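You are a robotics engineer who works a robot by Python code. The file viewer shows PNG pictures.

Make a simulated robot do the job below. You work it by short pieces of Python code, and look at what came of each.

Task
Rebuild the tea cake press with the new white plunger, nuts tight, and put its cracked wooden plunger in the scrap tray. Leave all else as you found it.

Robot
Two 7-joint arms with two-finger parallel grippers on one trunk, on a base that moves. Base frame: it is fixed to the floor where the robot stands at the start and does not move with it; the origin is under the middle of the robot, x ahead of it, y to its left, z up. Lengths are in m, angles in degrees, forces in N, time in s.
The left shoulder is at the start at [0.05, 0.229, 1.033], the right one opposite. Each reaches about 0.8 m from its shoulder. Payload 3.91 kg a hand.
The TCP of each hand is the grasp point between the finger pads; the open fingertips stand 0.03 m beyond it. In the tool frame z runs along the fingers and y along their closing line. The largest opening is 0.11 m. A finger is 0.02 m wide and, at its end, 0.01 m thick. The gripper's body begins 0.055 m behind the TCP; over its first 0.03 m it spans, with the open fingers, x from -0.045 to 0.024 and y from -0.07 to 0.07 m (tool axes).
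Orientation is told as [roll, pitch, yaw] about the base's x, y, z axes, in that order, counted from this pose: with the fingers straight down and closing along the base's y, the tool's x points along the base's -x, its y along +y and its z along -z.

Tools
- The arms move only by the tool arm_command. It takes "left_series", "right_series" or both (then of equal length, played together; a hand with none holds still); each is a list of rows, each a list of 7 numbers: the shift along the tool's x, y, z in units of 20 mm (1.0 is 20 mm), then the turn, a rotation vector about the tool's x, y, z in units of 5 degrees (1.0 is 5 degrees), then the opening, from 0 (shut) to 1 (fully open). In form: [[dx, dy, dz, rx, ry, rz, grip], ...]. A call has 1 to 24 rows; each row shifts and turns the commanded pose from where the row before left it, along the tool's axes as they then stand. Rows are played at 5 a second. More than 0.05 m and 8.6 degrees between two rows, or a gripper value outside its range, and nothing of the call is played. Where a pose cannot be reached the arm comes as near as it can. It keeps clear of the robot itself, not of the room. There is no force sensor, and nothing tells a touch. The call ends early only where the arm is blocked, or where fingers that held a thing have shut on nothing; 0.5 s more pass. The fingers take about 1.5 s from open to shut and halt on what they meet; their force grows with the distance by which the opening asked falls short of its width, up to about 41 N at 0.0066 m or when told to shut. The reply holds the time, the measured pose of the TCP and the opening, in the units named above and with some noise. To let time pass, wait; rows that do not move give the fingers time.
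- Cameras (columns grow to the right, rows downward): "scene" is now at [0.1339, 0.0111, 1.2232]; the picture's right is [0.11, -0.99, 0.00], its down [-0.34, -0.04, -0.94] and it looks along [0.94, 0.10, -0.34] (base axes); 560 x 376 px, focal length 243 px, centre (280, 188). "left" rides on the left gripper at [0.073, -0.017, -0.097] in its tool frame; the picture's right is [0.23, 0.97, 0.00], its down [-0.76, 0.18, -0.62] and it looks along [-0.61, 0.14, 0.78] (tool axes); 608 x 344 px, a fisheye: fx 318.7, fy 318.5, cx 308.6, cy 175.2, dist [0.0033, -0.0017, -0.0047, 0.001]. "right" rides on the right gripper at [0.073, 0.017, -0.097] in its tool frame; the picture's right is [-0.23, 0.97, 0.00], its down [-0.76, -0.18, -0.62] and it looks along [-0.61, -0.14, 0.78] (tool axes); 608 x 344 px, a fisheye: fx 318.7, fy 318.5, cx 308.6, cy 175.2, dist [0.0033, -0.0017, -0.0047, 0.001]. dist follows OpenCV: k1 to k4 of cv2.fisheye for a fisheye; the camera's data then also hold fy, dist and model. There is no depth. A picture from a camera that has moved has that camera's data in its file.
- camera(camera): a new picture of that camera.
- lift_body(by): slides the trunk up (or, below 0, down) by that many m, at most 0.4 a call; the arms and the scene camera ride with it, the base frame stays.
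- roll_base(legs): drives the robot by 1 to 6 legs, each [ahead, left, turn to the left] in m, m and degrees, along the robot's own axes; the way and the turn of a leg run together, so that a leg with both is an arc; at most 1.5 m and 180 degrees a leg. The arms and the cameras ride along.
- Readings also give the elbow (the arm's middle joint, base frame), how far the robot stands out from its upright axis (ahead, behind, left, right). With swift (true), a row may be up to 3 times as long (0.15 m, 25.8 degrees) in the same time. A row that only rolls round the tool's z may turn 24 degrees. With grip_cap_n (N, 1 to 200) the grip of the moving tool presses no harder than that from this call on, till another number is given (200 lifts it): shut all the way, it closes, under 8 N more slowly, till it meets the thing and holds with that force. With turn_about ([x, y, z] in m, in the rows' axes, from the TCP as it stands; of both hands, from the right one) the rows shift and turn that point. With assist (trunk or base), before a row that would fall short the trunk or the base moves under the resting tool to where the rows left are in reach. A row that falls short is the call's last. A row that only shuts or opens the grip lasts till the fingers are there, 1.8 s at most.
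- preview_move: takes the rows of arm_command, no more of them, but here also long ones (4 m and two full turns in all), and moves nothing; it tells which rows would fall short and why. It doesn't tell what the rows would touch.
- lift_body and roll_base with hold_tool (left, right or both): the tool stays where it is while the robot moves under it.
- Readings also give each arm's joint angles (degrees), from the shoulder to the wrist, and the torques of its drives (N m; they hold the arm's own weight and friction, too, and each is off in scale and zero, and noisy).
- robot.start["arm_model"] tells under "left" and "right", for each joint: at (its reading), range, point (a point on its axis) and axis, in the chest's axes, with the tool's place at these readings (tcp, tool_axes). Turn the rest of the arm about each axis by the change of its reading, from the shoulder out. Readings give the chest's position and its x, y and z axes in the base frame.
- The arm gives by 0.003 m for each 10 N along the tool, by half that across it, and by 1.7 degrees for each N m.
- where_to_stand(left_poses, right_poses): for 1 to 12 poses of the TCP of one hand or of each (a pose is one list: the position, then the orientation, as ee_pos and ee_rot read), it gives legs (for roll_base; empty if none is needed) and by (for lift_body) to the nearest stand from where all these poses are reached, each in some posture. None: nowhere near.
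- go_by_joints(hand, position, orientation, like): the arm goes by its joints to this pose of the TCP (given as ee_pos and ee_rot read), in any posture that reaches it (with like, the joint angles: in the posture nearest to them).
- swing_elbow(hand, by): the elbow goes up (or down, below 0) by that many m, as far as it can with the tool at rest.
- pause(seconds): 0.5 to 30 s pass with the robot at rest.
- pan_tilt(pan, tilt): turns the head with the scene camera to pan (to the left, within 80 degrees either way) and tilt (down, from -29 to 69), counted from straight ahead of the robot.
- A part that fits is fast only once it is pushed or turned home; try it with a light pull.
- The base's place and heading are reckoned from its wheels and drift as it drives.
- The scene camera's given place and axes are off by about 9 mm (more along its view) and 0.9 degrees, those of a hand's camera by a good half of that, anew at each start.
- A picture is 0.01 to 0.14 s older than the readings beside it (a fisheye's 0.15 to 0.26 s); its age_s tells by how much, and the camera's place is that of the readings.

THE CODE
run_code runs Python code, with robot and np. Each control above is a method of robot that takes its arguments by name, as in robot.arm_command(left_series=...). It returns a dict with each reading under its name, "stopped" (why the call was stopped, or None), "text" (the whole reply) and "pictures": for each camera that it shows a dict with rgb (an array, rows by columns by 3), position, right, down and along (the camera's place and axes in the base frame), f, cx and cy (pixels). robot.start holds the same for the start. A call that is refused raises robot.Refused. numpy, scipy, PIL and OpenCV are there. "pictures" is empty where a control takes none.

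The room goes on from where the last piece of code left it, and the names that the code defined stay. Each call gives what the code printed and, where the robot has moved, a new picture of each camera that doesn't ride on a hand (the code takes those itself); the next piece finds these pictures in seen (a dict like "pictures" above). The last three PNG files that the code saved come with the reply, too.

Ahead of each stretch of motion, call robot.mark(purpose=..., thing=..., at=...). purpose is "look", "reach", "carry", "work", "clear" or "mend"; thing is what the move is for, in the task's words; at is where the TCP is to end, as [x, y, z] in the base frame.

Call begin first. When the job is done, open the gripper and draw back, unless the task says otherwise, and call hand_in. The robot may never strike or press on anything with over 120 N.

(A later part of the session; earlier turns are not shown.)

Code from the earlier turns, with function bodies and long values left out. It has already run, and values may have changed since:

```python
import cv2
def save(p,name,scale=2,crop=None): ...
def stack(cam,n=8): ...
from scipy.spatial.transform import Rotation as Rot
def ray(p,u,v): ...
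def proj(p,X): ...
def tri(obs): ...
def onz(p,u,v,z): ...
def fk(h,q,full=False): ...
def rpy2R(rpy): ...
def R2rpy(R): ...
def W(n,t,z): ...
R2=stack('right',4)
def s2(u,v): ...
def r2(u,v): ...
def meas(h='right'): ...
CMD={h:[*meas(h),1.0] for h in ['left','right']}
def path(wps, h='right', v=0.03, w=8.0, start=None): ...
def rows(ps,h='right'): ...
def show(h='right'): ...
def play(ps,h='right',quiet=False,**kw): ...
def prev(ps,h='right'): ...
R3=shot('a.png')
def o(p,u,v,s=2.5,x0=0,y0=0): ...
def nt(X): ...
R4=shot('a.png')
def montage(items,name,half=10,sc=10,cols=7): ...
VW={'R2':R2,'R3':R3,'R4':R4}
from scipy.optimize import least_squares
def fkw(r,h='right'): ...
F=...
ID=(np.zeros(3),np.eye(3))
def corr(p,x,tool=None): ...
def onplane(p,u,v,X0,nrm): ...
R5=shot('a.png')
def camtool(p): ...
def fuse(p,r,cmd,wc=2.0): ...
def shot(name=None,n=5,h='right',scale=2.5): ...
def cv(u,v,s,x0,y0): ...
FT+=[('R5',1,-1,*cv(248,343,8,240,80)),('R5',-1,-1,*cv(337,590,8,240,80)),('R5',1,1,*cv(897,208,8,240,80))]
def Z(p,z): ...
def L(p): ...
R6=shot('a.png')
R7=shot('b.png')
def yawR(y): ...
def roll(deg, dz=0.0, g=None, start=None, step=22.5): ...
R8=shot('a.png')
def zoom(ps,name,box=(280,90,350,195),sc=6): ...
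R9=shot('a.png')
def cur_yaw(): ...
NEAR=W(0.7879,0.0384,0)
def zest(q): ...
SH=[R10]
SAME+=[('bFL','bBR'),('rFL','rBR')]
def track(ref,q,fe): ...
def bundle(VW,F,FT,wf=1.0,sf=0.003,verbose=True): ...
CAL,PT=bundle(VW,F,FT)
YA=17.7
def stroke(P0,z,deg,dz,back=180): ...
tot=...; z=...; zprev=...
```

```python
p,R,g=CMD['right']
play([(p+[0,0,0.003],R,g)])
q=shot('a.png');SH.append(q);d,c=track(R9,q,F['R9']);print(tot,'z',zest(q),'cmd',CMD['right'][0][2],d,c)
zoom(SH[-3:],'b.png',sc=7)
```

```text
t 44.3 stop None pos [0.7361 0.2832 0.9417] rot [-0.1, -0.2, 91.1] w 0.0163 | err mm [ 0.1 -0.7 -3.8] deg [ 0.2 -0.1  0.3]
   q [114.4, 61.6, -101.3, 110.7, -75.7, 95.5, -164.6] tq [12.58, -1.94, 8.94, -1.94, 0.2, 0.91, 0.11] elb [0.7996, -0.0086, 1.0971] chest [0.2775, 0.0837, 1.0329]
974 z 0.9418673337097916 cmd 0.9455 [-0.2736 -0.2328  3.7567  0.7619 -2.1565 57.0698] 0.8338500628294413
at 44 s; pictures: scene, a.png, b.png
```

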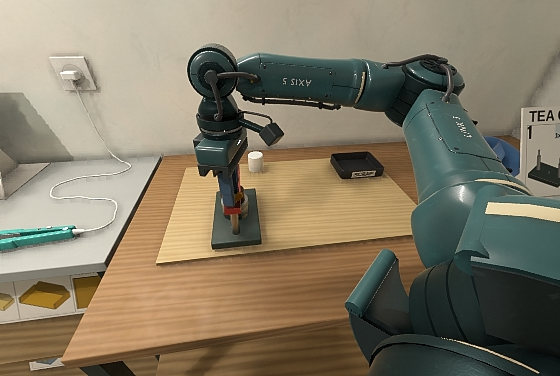

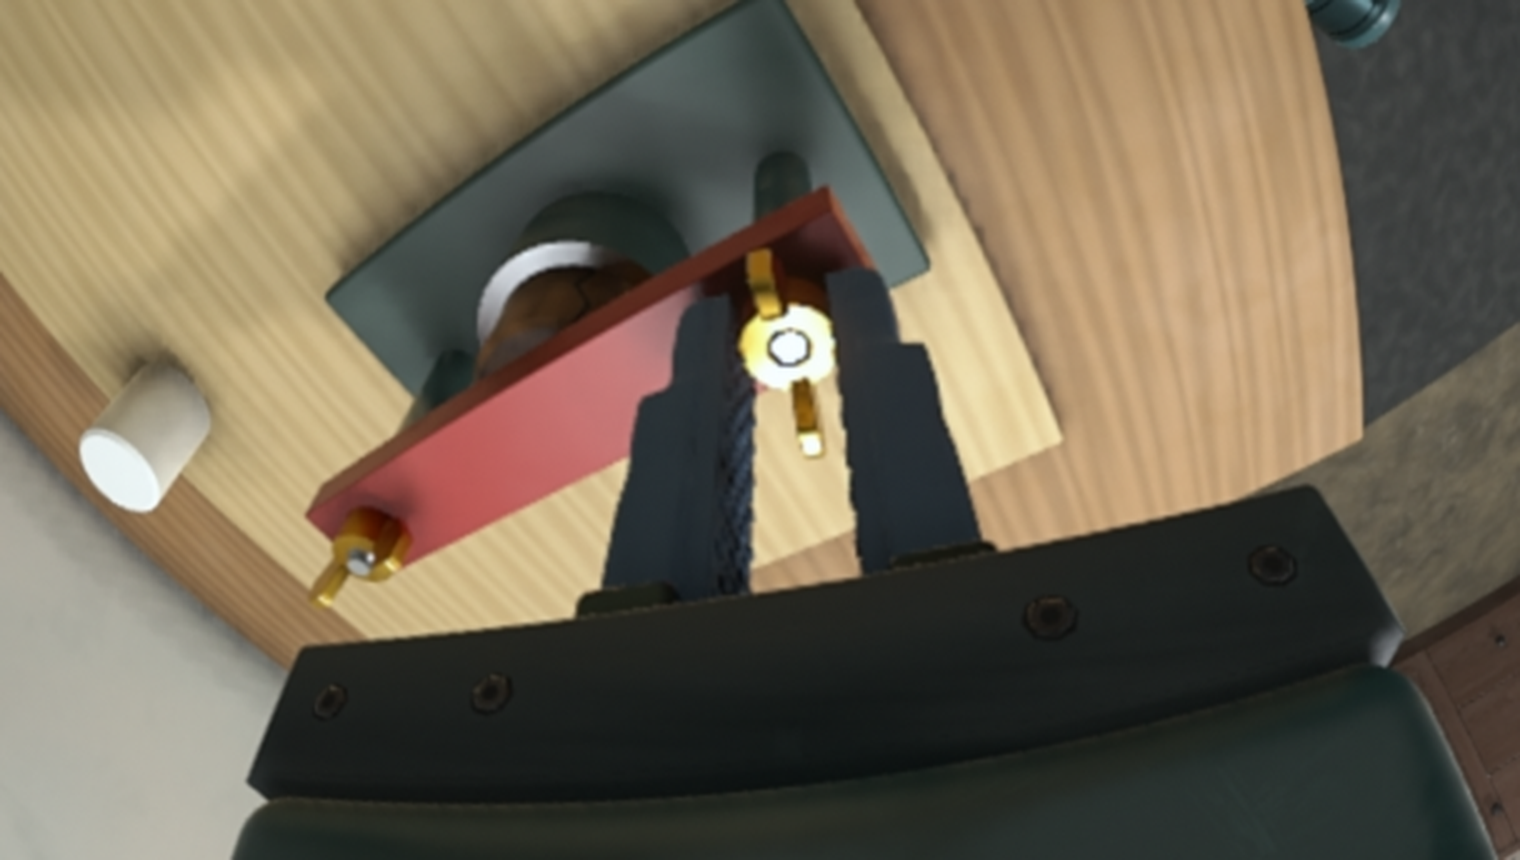

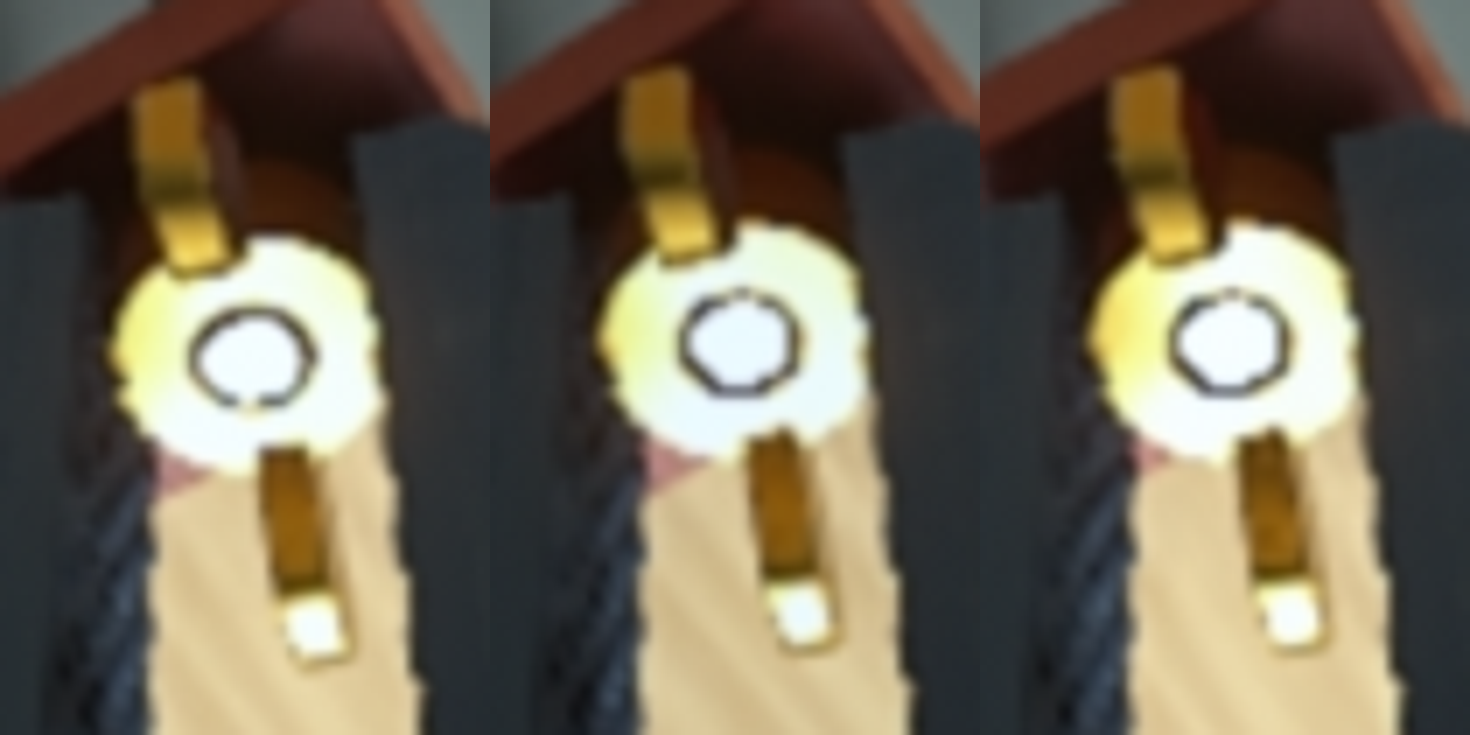

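```python
def stroke(P0,z,deg,dz,back=180):
    p,R,g=CMD['right'];sg=np.sign(deg)
    ps=[(Z(P0,z),R,g),(Z(P0,z),R,0.05/0.11)]
    ps+=roll(-sg*back,start=ps[-1])
    ps+=[(ps[-1][0],ps[-1][1],0.0)]
    ps+=roll(deg-sg*6,0,start=ps[-1],step=23.5)
    p,R,g=ps[-1]
    ps+=[(p+[0,0,dz*0.6],R@Rot.from_rotvec([0,0,-np.radians(sg*6)]).as_matrix(),g)]
    ps+=[(p+[0,0,dz],ps[-1][1],g)]
    return ps
for i in range(4):
    z=0.9362+tot/360*0.00125
    r=play(stroke(NEAR,z,180,0.005));tot+=180
    q=shot('a.png',n=2);SH.append(q);d,c=track(R9,q,F['R9']);tq=r['right_joint torques']
    print(tot,'z',zest(q),'cmd',CMD['right'][0][2],d,c,tq[0]+tq[2])
    if r['stopped'] or CMD['right'][0][2]-(0.9372+d[2]/1000)<0.0017 or tq[0]+tq[2]<17.5: break
zoom(SH[-3:],'b.png',sc=7)
```

```text
t 50.5 stop None pos [0.7361 0.2825 0.9403] rot [0.1, 0.0, 90.9] w 0.0163 | err mm [ 0.1 -1.4 -4.3] deg [-0.   0.1  0.1]
   q [115.2, 61.4, -102.2, 110.7, -75.4, 95.2, -164.5] tq [13.03, -2.26, 10.26, -2.6, -0.3, 0.19, 0.0] elb [0.8009, -0.0079, 1.0976] chest [0.2776, 0.0836, 1.0324]
1154 z 0.9403086231174733 cmd 0.9445819444444444 [-0.032  -0.71    2.8496  1.0314 -0.3908 53.1299] 0.1957386128652104 23.29
t 56.1 stop None pos [0.7365 0.2836 0.9421] rot [0.1, 0.0, 91.2] w 0.0163 | err mm [ 0.5 -0.3 -3.1] deg [-0.   0.1  0.4]
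   q [115.1, 61.5, -102.0, 110.6, -75.3, 95.4, -164.9] tq [10.21, -1.69, 7.58, -1.36, -0.06, 0.63, 0.07] elb [0.8013, -0.0079, 1.0969] chest [0.2781, 0.0841, 1.0323]
1334 z 0.9421167433483018 cmd 0.9452069444444445 [-0.0611 -0.3504  4.1892 -2.2049 -0.5511  8.3562] 0.4912639628958826 17.79
t 61.7 stop None pos [0.736  0.283  0.9458] rot [-0.1, 0.0, 91.0] w 0.0163 | err mm [ 0.  -0.9 -0. ] deg [ 0.  -0.1  0.2]
   q [115.3, 61.4, -101.5, 110.6, -75.1, 95.9, -164.5] tq [9.43, -2.84, 6.6, -0.78, 0.21, 0.13, 0.11] elb [0.802, -0.0099, 1.1002] chest [0.2778, 0.084, 1.0334]
1514 z 0.9465382490800363 cmd 0.9458319444444445 [-0.2381 -1.7137  6.9138  2.178   0.5672 47.7363] 0.35592133551527394 16.03
at 62 s; pictures: scene, a.png, b.png
```

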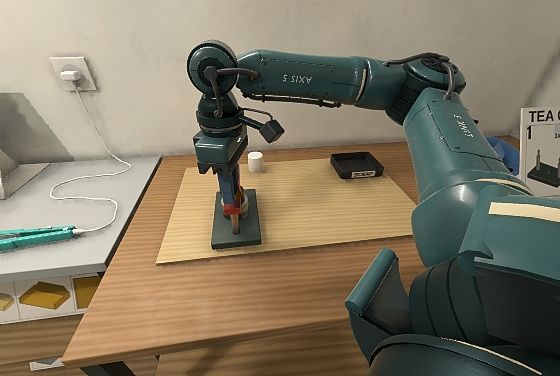

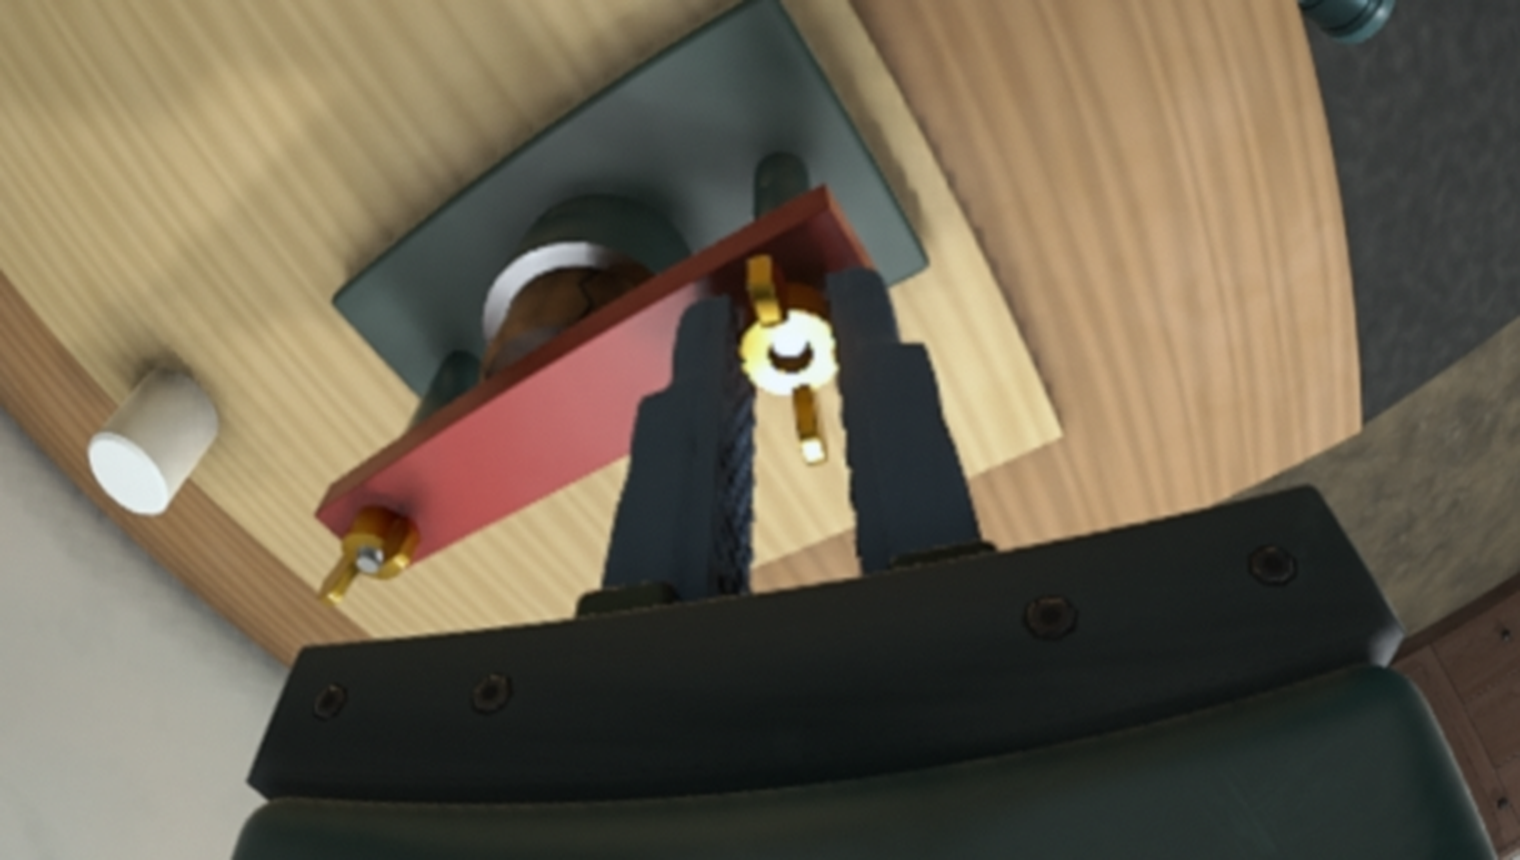

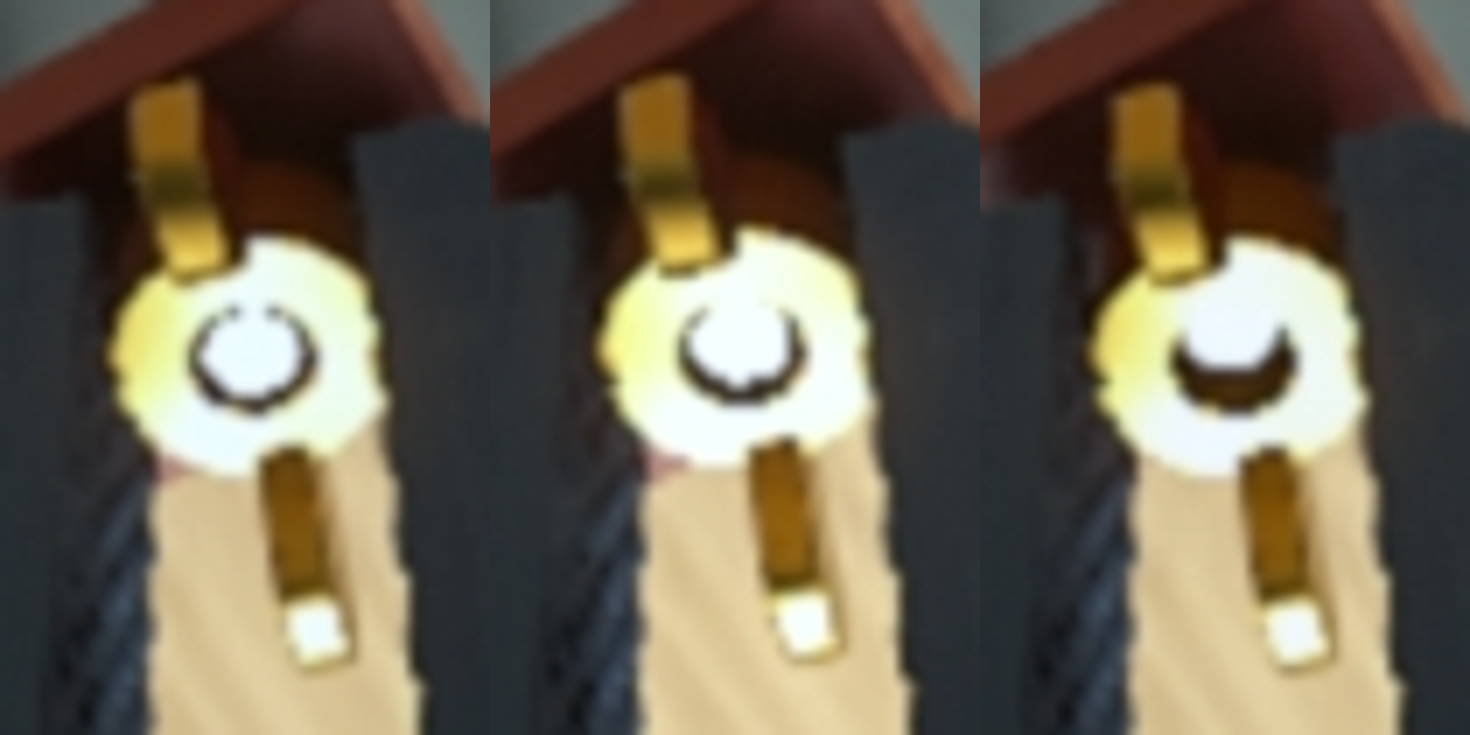

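```python
N1=W(0.80,-0.10,0)
robot.mark(purpose="carry",thing="near nut",at=L(Z(N1,0.8395)))
p,R,g=CMD['right']
r=play([(p+[0,0,0.003],R,g),(p+[0,0,0.007],R,g)])
if CMD['right'][0][2]-r['right_ee_pos'][2]<0.003:
    play(path([(Z(NEAR,0.968),R,None,0.008),(W(0.796,-0.06,0.945),yawR(50),None),(Z(N1,0.88),yawR(10),None),(Z(N1,0.85),yawR(0),None,0.015),(Z(N1,0.846),yawR(0),None)]))
    R11=shot('a.png')
```

```text
t 62.4 stop None pos [0.7349 0.2834 0.9543] rot [-0.1, 0.0, 90.9] w 0.0177 | err mm [-1.1 -0.5  1.5] deg [ 0.  -0.1  0.1]
   q [115.8, 61.2, -100.9, 110.0, -74.4, 96.9, -164.6] tq [9.29, -2.93, 6.34, -2.05, 0.01, 0.12, 0.14] elb [0.8007, -0.0059, 1.1006] chest [0.2775, 0.0839, 1.0334]
t 65.8 stop None pos [0.7894 0.1553 0.8477] rot [-0.4, 0.3, -0.2] w 0.0168 | err mm [-1.5 -1.   1.7] deg [-0.4  0.3 -0.2]
   q [106.1, 89.7, -105.3, 122.1, -89.3, 90.9, -89.7] tq [5.05, -3.04, 5.8, 0.0, -0.07, -0.03, 0.23] elb [0.7739, -0.1409, 1.0335] chest [0.2776, 0.0839, 1.0334]
at 66 s; pictures: scene, a.png
```

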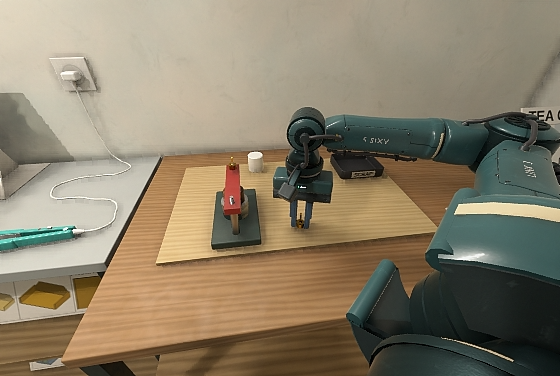

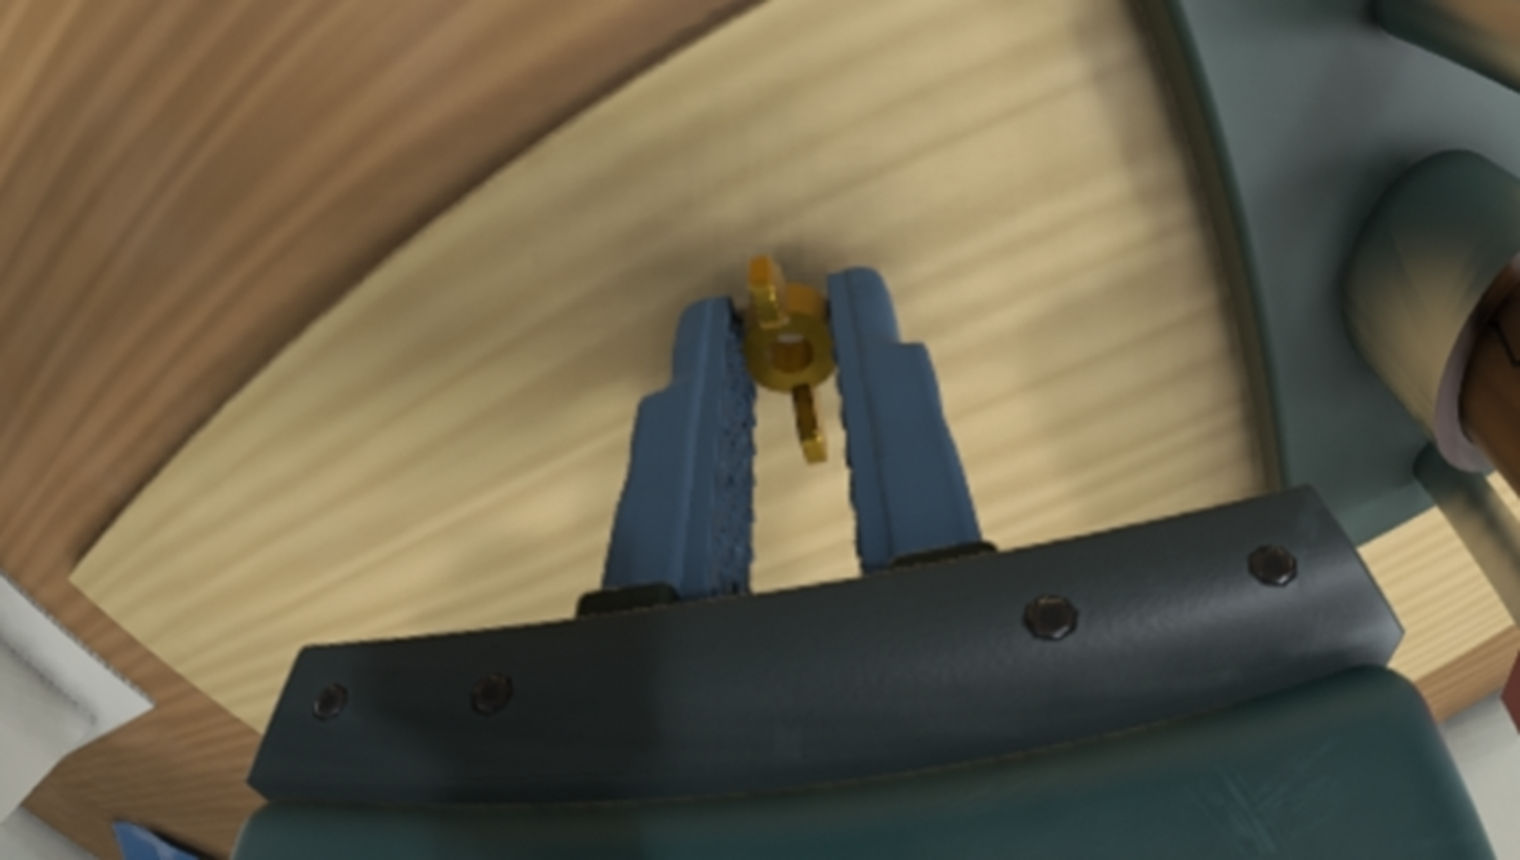

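```python
play(path([(Z(N1,0.8375),yawR(0),None,0.003)]))
R12=shot('a.png');print(zest(R12));zoom([R11,R12],'b.png',sc=7)
```

```text
t 66.9 stop None pos [0.7915 0.1579 0.8399] rot [0.0, 0.1, 0.2] w 0.0168 | err mm [0.6 1.6 2.4] deg [-0.   0.1  0.2]
   q [105.1, 89.7, -105.8, 121.9, -90.2, 89.4, -90.1] tq [3.0, -1.52, 4.87, 0.03, -0.33, 0.13, 0.05] elb [0.7739, -0.1409, 1.0335] chest [0.277, 0.0837, 1.0334]
0.8395832208559335
at 67 s; pictures: scene, a.png, b.png
```

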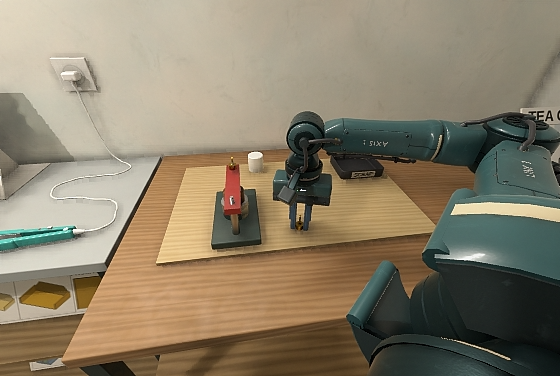

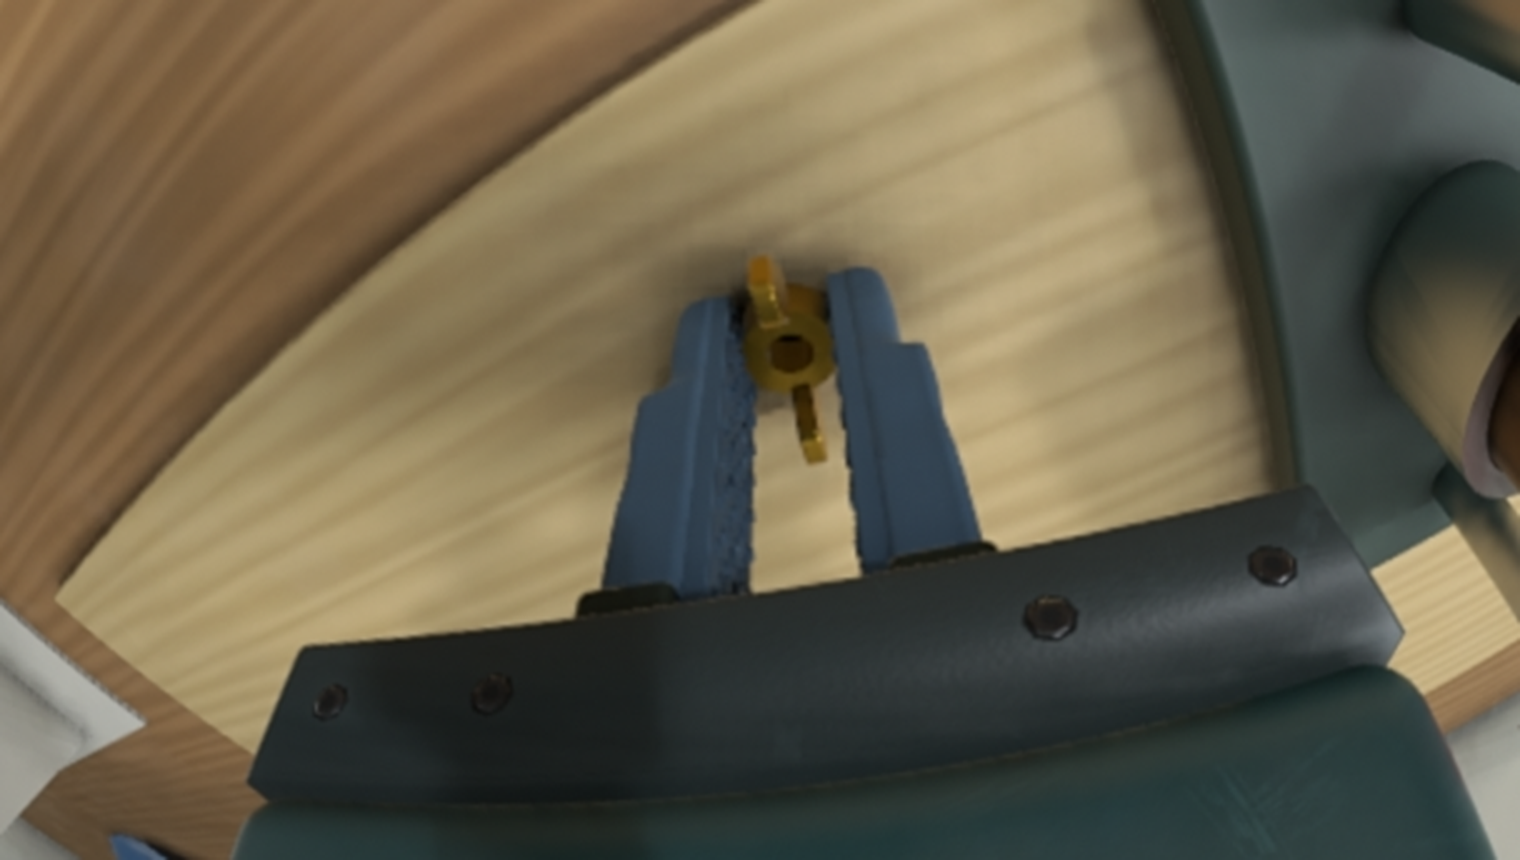

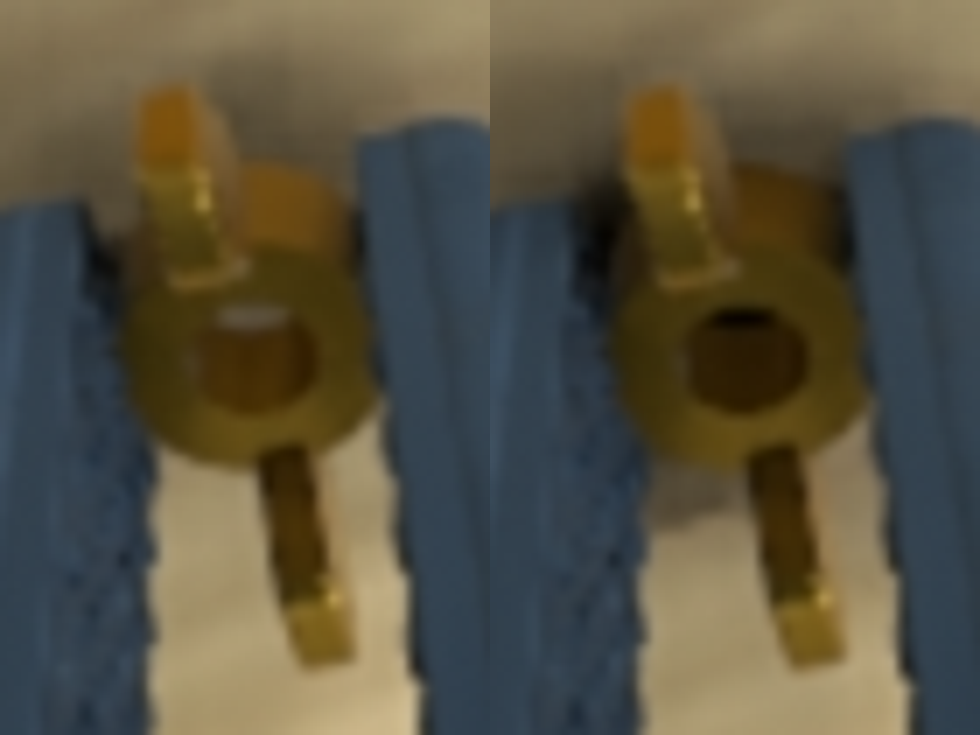

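```python
FAR=W(0.9161,0.0371,0)
robot.mark(purpose="clear",thing="near nut",at=L(Z(N1,0.875)))
play(path([(Z(N1,0.839),yawR(0),None),(Z(N1,0.839),yawR(0),0.036),(Z(N1,0.875),yawR(-8),None,0.018)]),quiet=True)
R13=shot('c.png',n=2)
robot.mark(purpose="reach",thing="far nut",at=L(Z(FAR,0.9365)))
play(path([(W(0.84,-0.06,0.965),yawR(-75),None),(Z(FAR,0.968),yawR(YA-172),None),(Z(FAR,0.955),yawR(YA-180),None),(Z(FAR,0.9385),yawR(YA-180),None,0.009),(Z(FAR,0.9365),yawR(YA-180),None)],w=8.4))
R14=shot('a.png');zoom([R5,R6,R14],'b.png',sc=7);print(zest(R14))
```

```text
t 73.1 stop None pos [0.8582 0.3214 0.9372] rot [0.1, -0.1, -162.3] w 0.0358 | err mm [ 0.1 -1.5  0.7] deg [-0.13  0.06  0.  ]
   q [108.4, 55.4, -100.4, 81.0, -80.4, 96.5, 65.2] tq [10.78, -2.06, 6.4, -0.77, -0.16, -0.09, 0.11] elb [0.8009, 0.0293, 1.0899] chest [0.2773, 0.0837, 1.0336]
0.9374634152105259
at 73 s; pictures: scene, c.png, a.png, b.png
```

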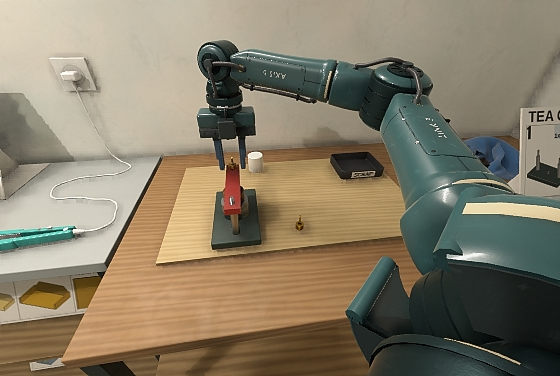

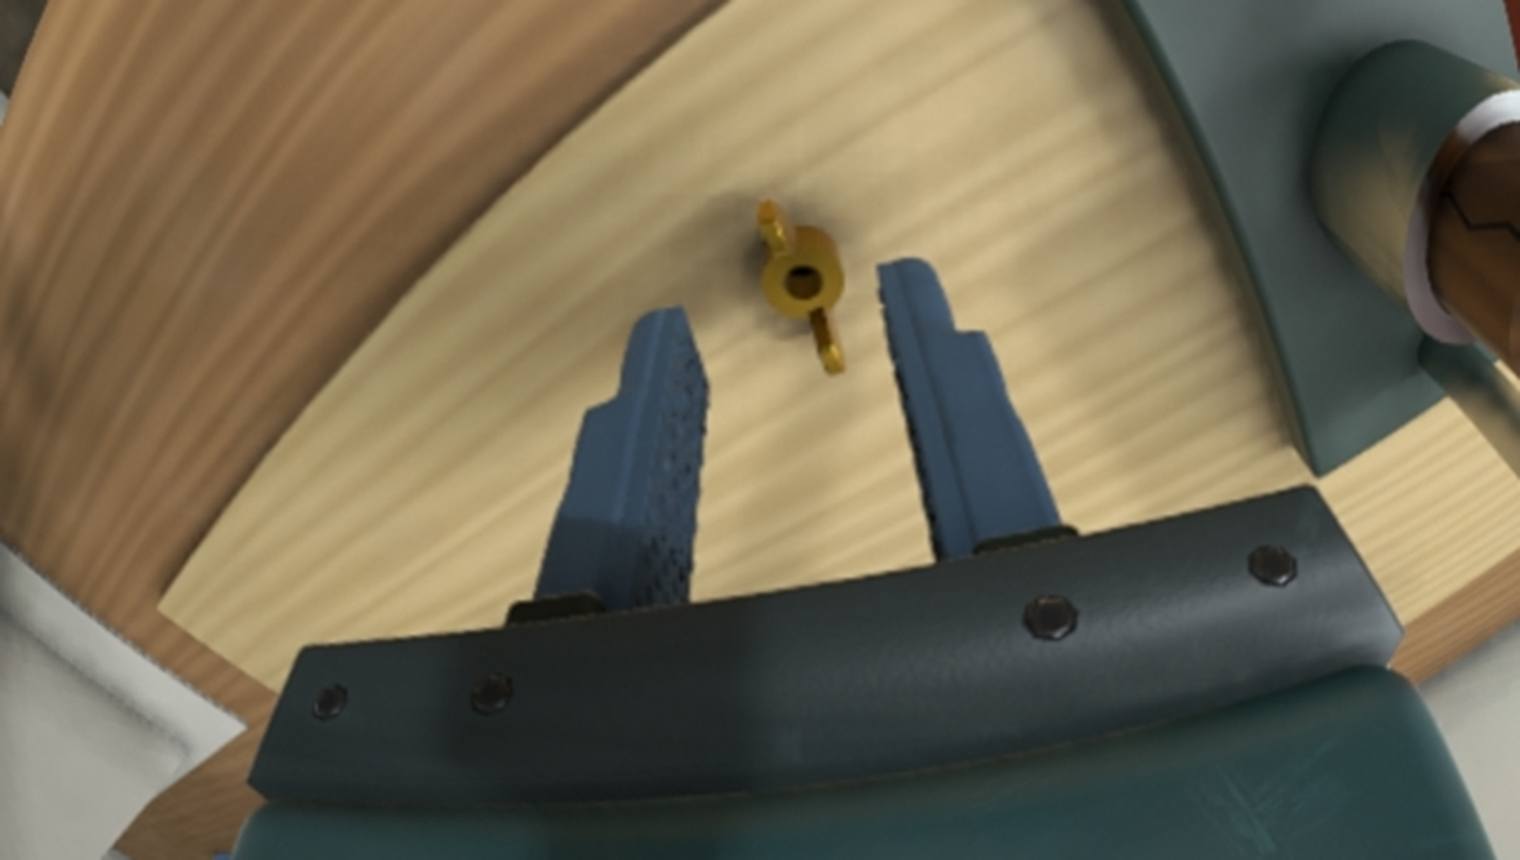

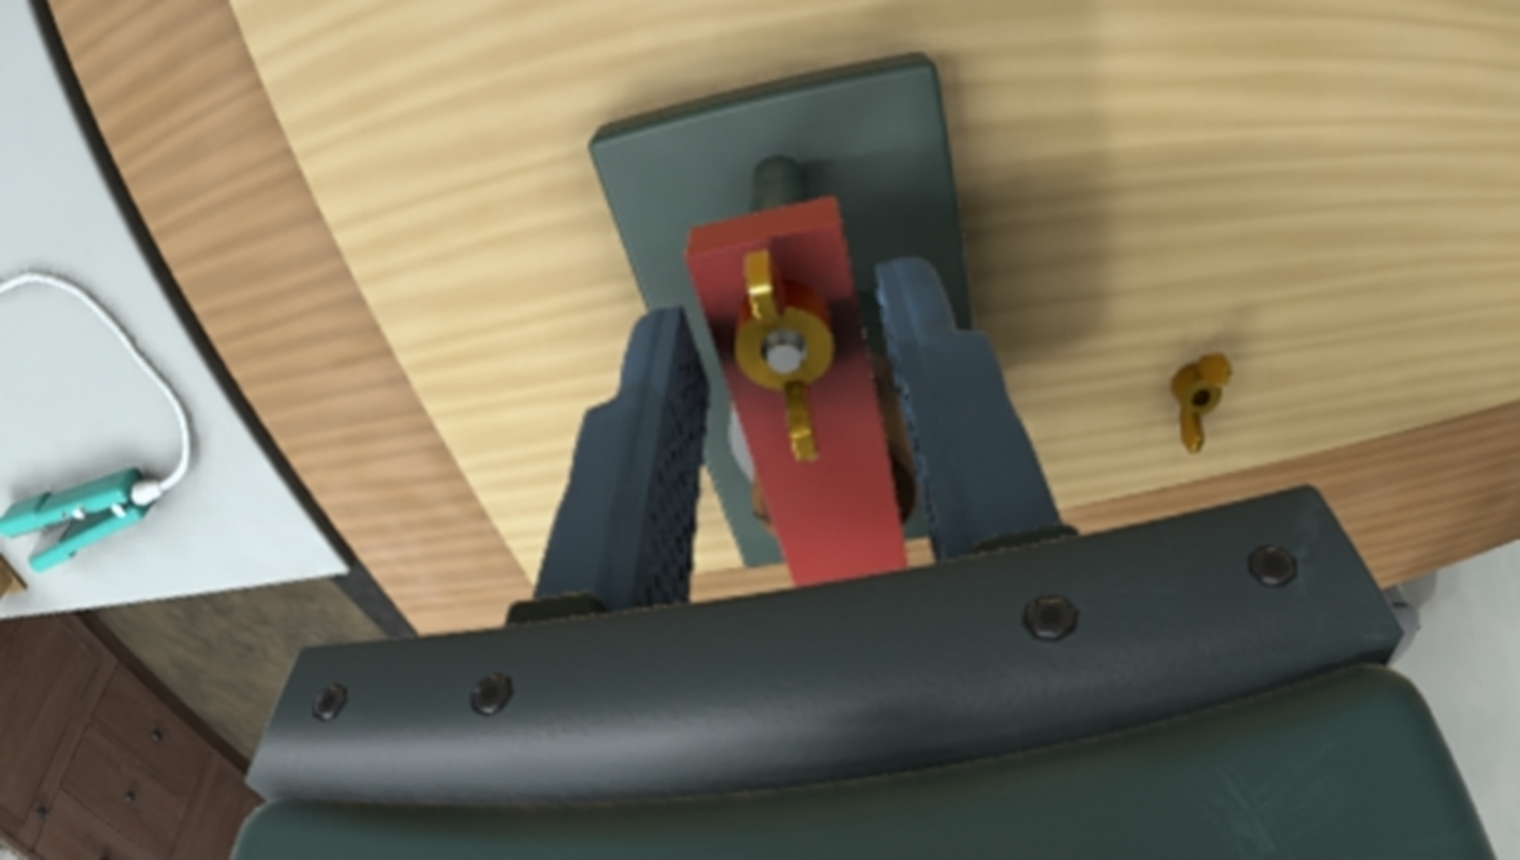

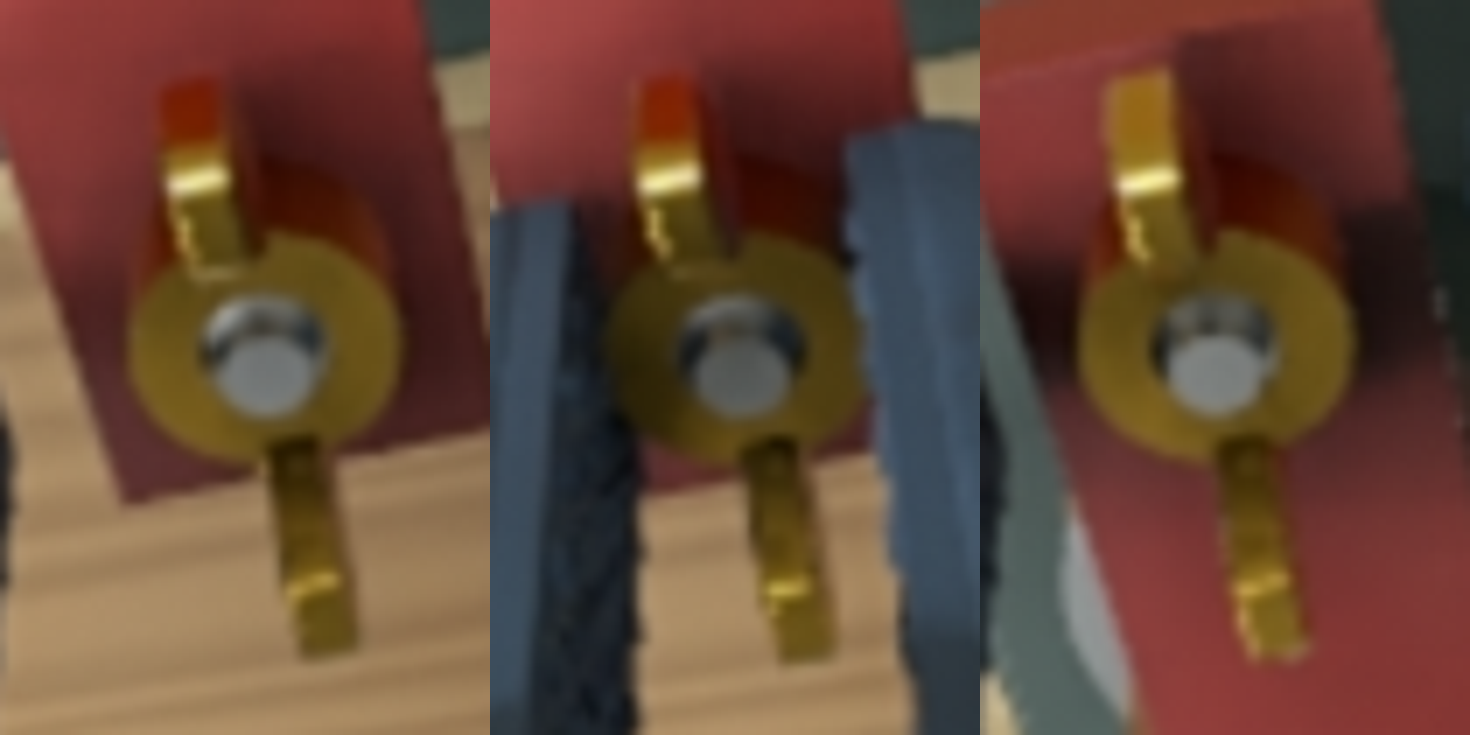

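```python
FAR=W(0.9161,0.0373,0)
def stroke(P0,z,deg,dz,back=180):
    p,R,g=CMD['right'];sg=np.sign(deg)
    ps=[] if np.linalg.norm(Z(P0,z)-p)<0.0003 else [(Z(P0,z),R,g)]
    p=ps[-1][0] if ps else p
    ps+=[(p,R,0.05/0.11)]
    ps+=roll(-sg*back,start=ps[-1])
    ps+=[(ps[-1][0],ps[-1][1],0.0)]
    ps+=roll(deg-sg*6,0,start=ps[-1],step=23.5)
    p,R,g=ps[-1]
    ps+=[(p+[0,0,dz],R@Rot.from_rotvec([0,0,-np.radians(sg*6)]).as_matrix(),g)]
    return ps
robot.mark(purpose="work",thing="far nut",at=L(Z(FAR,0.942)))
ps=path([(Z(FAR,0.9362),yawR(YA-180),0.028),(Z(FAR,0.9362),yawR(YA-180),0.0)])
ps+=roll(228,0.0008,start=ps[-1]);r=play(ps);tot2=228
SF=[shot(n=2)]
for i in range(3):
    if r['stopped']: break
    r=play(stroke(FAR,CMD['right'][0][2],180,0.000625));tot2+=180;SF.append(shot('a.png',n=2))
zoom(SF,'b.png',sc=5);print(tot2)
```

```text
t 76.6 stop None pos [0.8571 0.3231 0.9397] rot [0.1, -0.4, 65.9] w 0.0166 | err mm [-1.   0.   2.7] deg [ 0.41 -0.07  0.2 ]
   q [103.7, 55.7, -93.1, 81.2, -83.7, 99.1, -162.4] tq [9.42, -0.89, 5.82, 0.3, 0.54, 0.66, 0.11] elb [0.8017, 0.0302, 1.0773] chest [0.2775, 0.0839, 1.0332]
t 82.2 stop None pos [0.8571 0.3232 0.9397] rot [-0.1, -0.1, 65.7] w 0.0166 | err mm [-1.   0.1  2.1] deg [ 0.05 -0.13 -0.  ]
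   q [103.9, 55.6, -93.4, 81.1, -83.6, 99.0, -162.2] tq [10.15, -2.31, 6.36, -0.1, 0.58, 0.4, 0.03] elb [0.8024, 0.0311, 1.0811] chest [0.2773, 0.084, 1.0332]
t 88.0 stop None pos [0.857  0.3227 0.9402] rot [0.1, -0.1, 66.0] w 0.0166 | err mm [-1.1 -0.4  2. ] deg [0.13 0.05 0.3 ]
   q [104.7, 55.6, -94.5, 81.0, -83.0, 98.8, -162.6] tq [12.35, -2.16, 6.86, -0.87, -0.2, 0.0, 0.22] elb [0.8029, 0.0309, 1.0819] chest [0.2769, 0.0836, 1.0327]
t 93.6 stop None pos [0.8569 0.3231 0.94  ] rot [-0.1, -0.1, 65.7] w 0.0166 | err mm [-1.2  0.   1.1] deg [ 0.05 -0.13 -0.  ]
   q [104.0, 55.6, -93.4, 81.1, -83.5, 99.2, -162.2] tq [9.98, -1.52, 5.59, 0.63, 0.21, 0.94, 0.08] elb [0.8047, 0.0331, 1.0807] chest [0.2774, 0.0842, 1.0347]
768
at 94 s; pictures: scene, a.png, b.png
```

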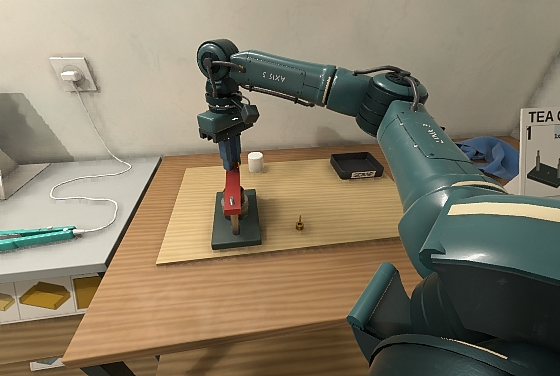

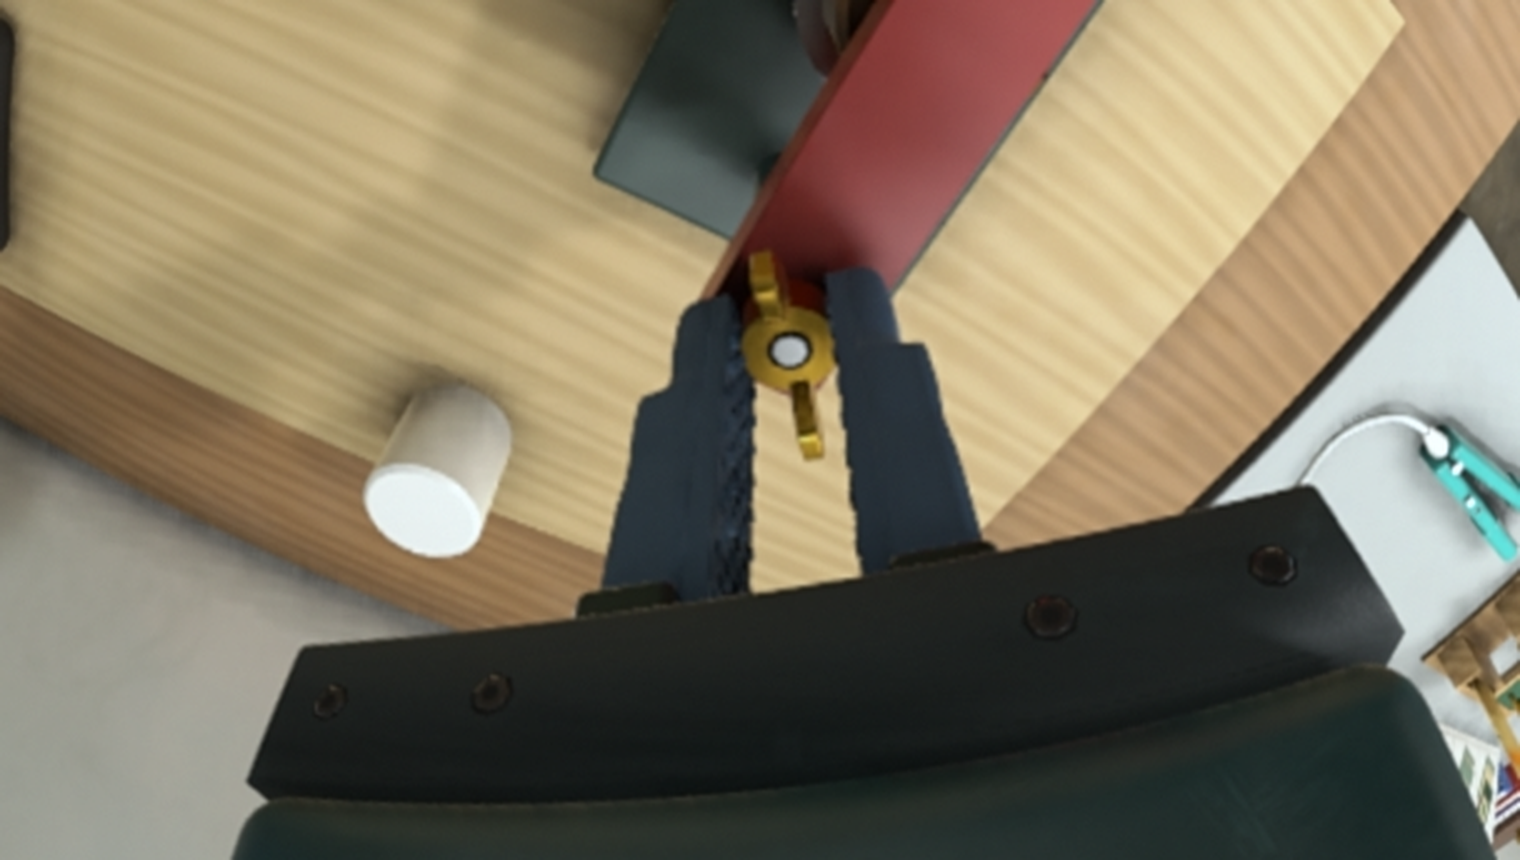

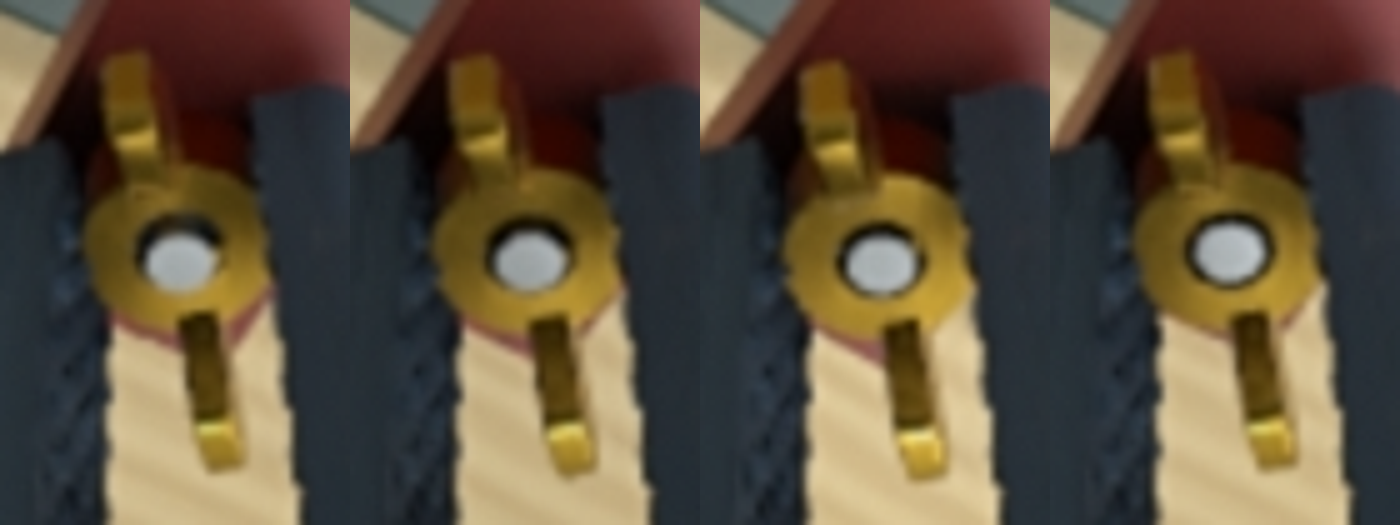

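```python
for i in range(4):
    r=play(stroke(FAR,CMD['right'][0][2],180,0.000625 if i<3 else 0.006));tot2+=180;SF.append(shot('a.png',n=2))
    if r['stopped']: break
zoom(SF[-4:],'b.png',sc=5);print(tot2,[round(zest(q),4) for q in SF],CMD['right'][0])
```

```text
t 99.2 stop None pos [0.857  0.3232 0.9401] rot [0.0, 0.1, 65.9] w 0.0166 | err mm [-1.1  0.1  0.6] deg [-0.09  0.04  0.2 ]
   q [104.9, 55.4, -94.5, 80.7, -82.9, 99.0, -162.6] tq [11.65, -1.21, 7.09, -1.03, -0.19, 0.15, 0.06] elb [0.8034, 0.0288, 1.082] chest [0.2772, 0.0832, 1.0332]
t 104.8 stop None pos [0.8582 0.3235 0.9408] rot [-0.1, 0.1, 65.7] w 0.0166 | err mm [0.1 0.4 0.7] deg [-0.13 -0.05  0.  ]
   q [104.3, 55.3, -93.6, 80.6, -83.4, 99.5, -162.4] tq [11.87, -1.74, 7.21, -0.87, 0.09, 0.12, 0.03] elb [0.8036, 0.0332, 1.0779] chest [0.2772, 0.0832, 1.0332]
t 110.2 stop None pos [0.857  0.3235 0.9413] rot [-0.1, -0.1, 66.0] w 0.0166 | err mm [-1.1  0.4  0.6] deg [ 0.05 -0.13  0.3 ]
   q [104.7, 55.4, -94.0, 80.7, -83.2, 99.3, -162.6] tq [10.38, -1.56, 6.05, 0.81, 0.77, 0.87, 0.09] elb [0.802, 0.0324, 1.0802] chest [0.2774, 0.0834, 1.0333]
t 116.3 stop None pos [0.8587 0.3216 0.9467] rot [0.1, 0.0, 65.8] w 0.0166 | err mm [ 0.6 -1.5 -0. ] deg [0.04 0.09 0.1 ]
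   q [105.4, 55.3, -94.0, 80.3, -82.7, 100.0, -162.7] tq [11.85, -2.56, 7.01, -0.79, -0.02, 0.13, 0.22] elb [0.8037, 0.0325, 1.0827] chest [0.2772, 0.0831, 1.0336]
1488 [np.float64(0.939), np.float64(0.9392), np.float64(0.9395), np.float64(0.9401), np.float64(0.9407), np.float64(0.9399), np.float64(0.9414), np.float64(0.9474)] [0.8581 0.3231 0.9467]
at 116 s; pictures: scene, a.png, b.png
```

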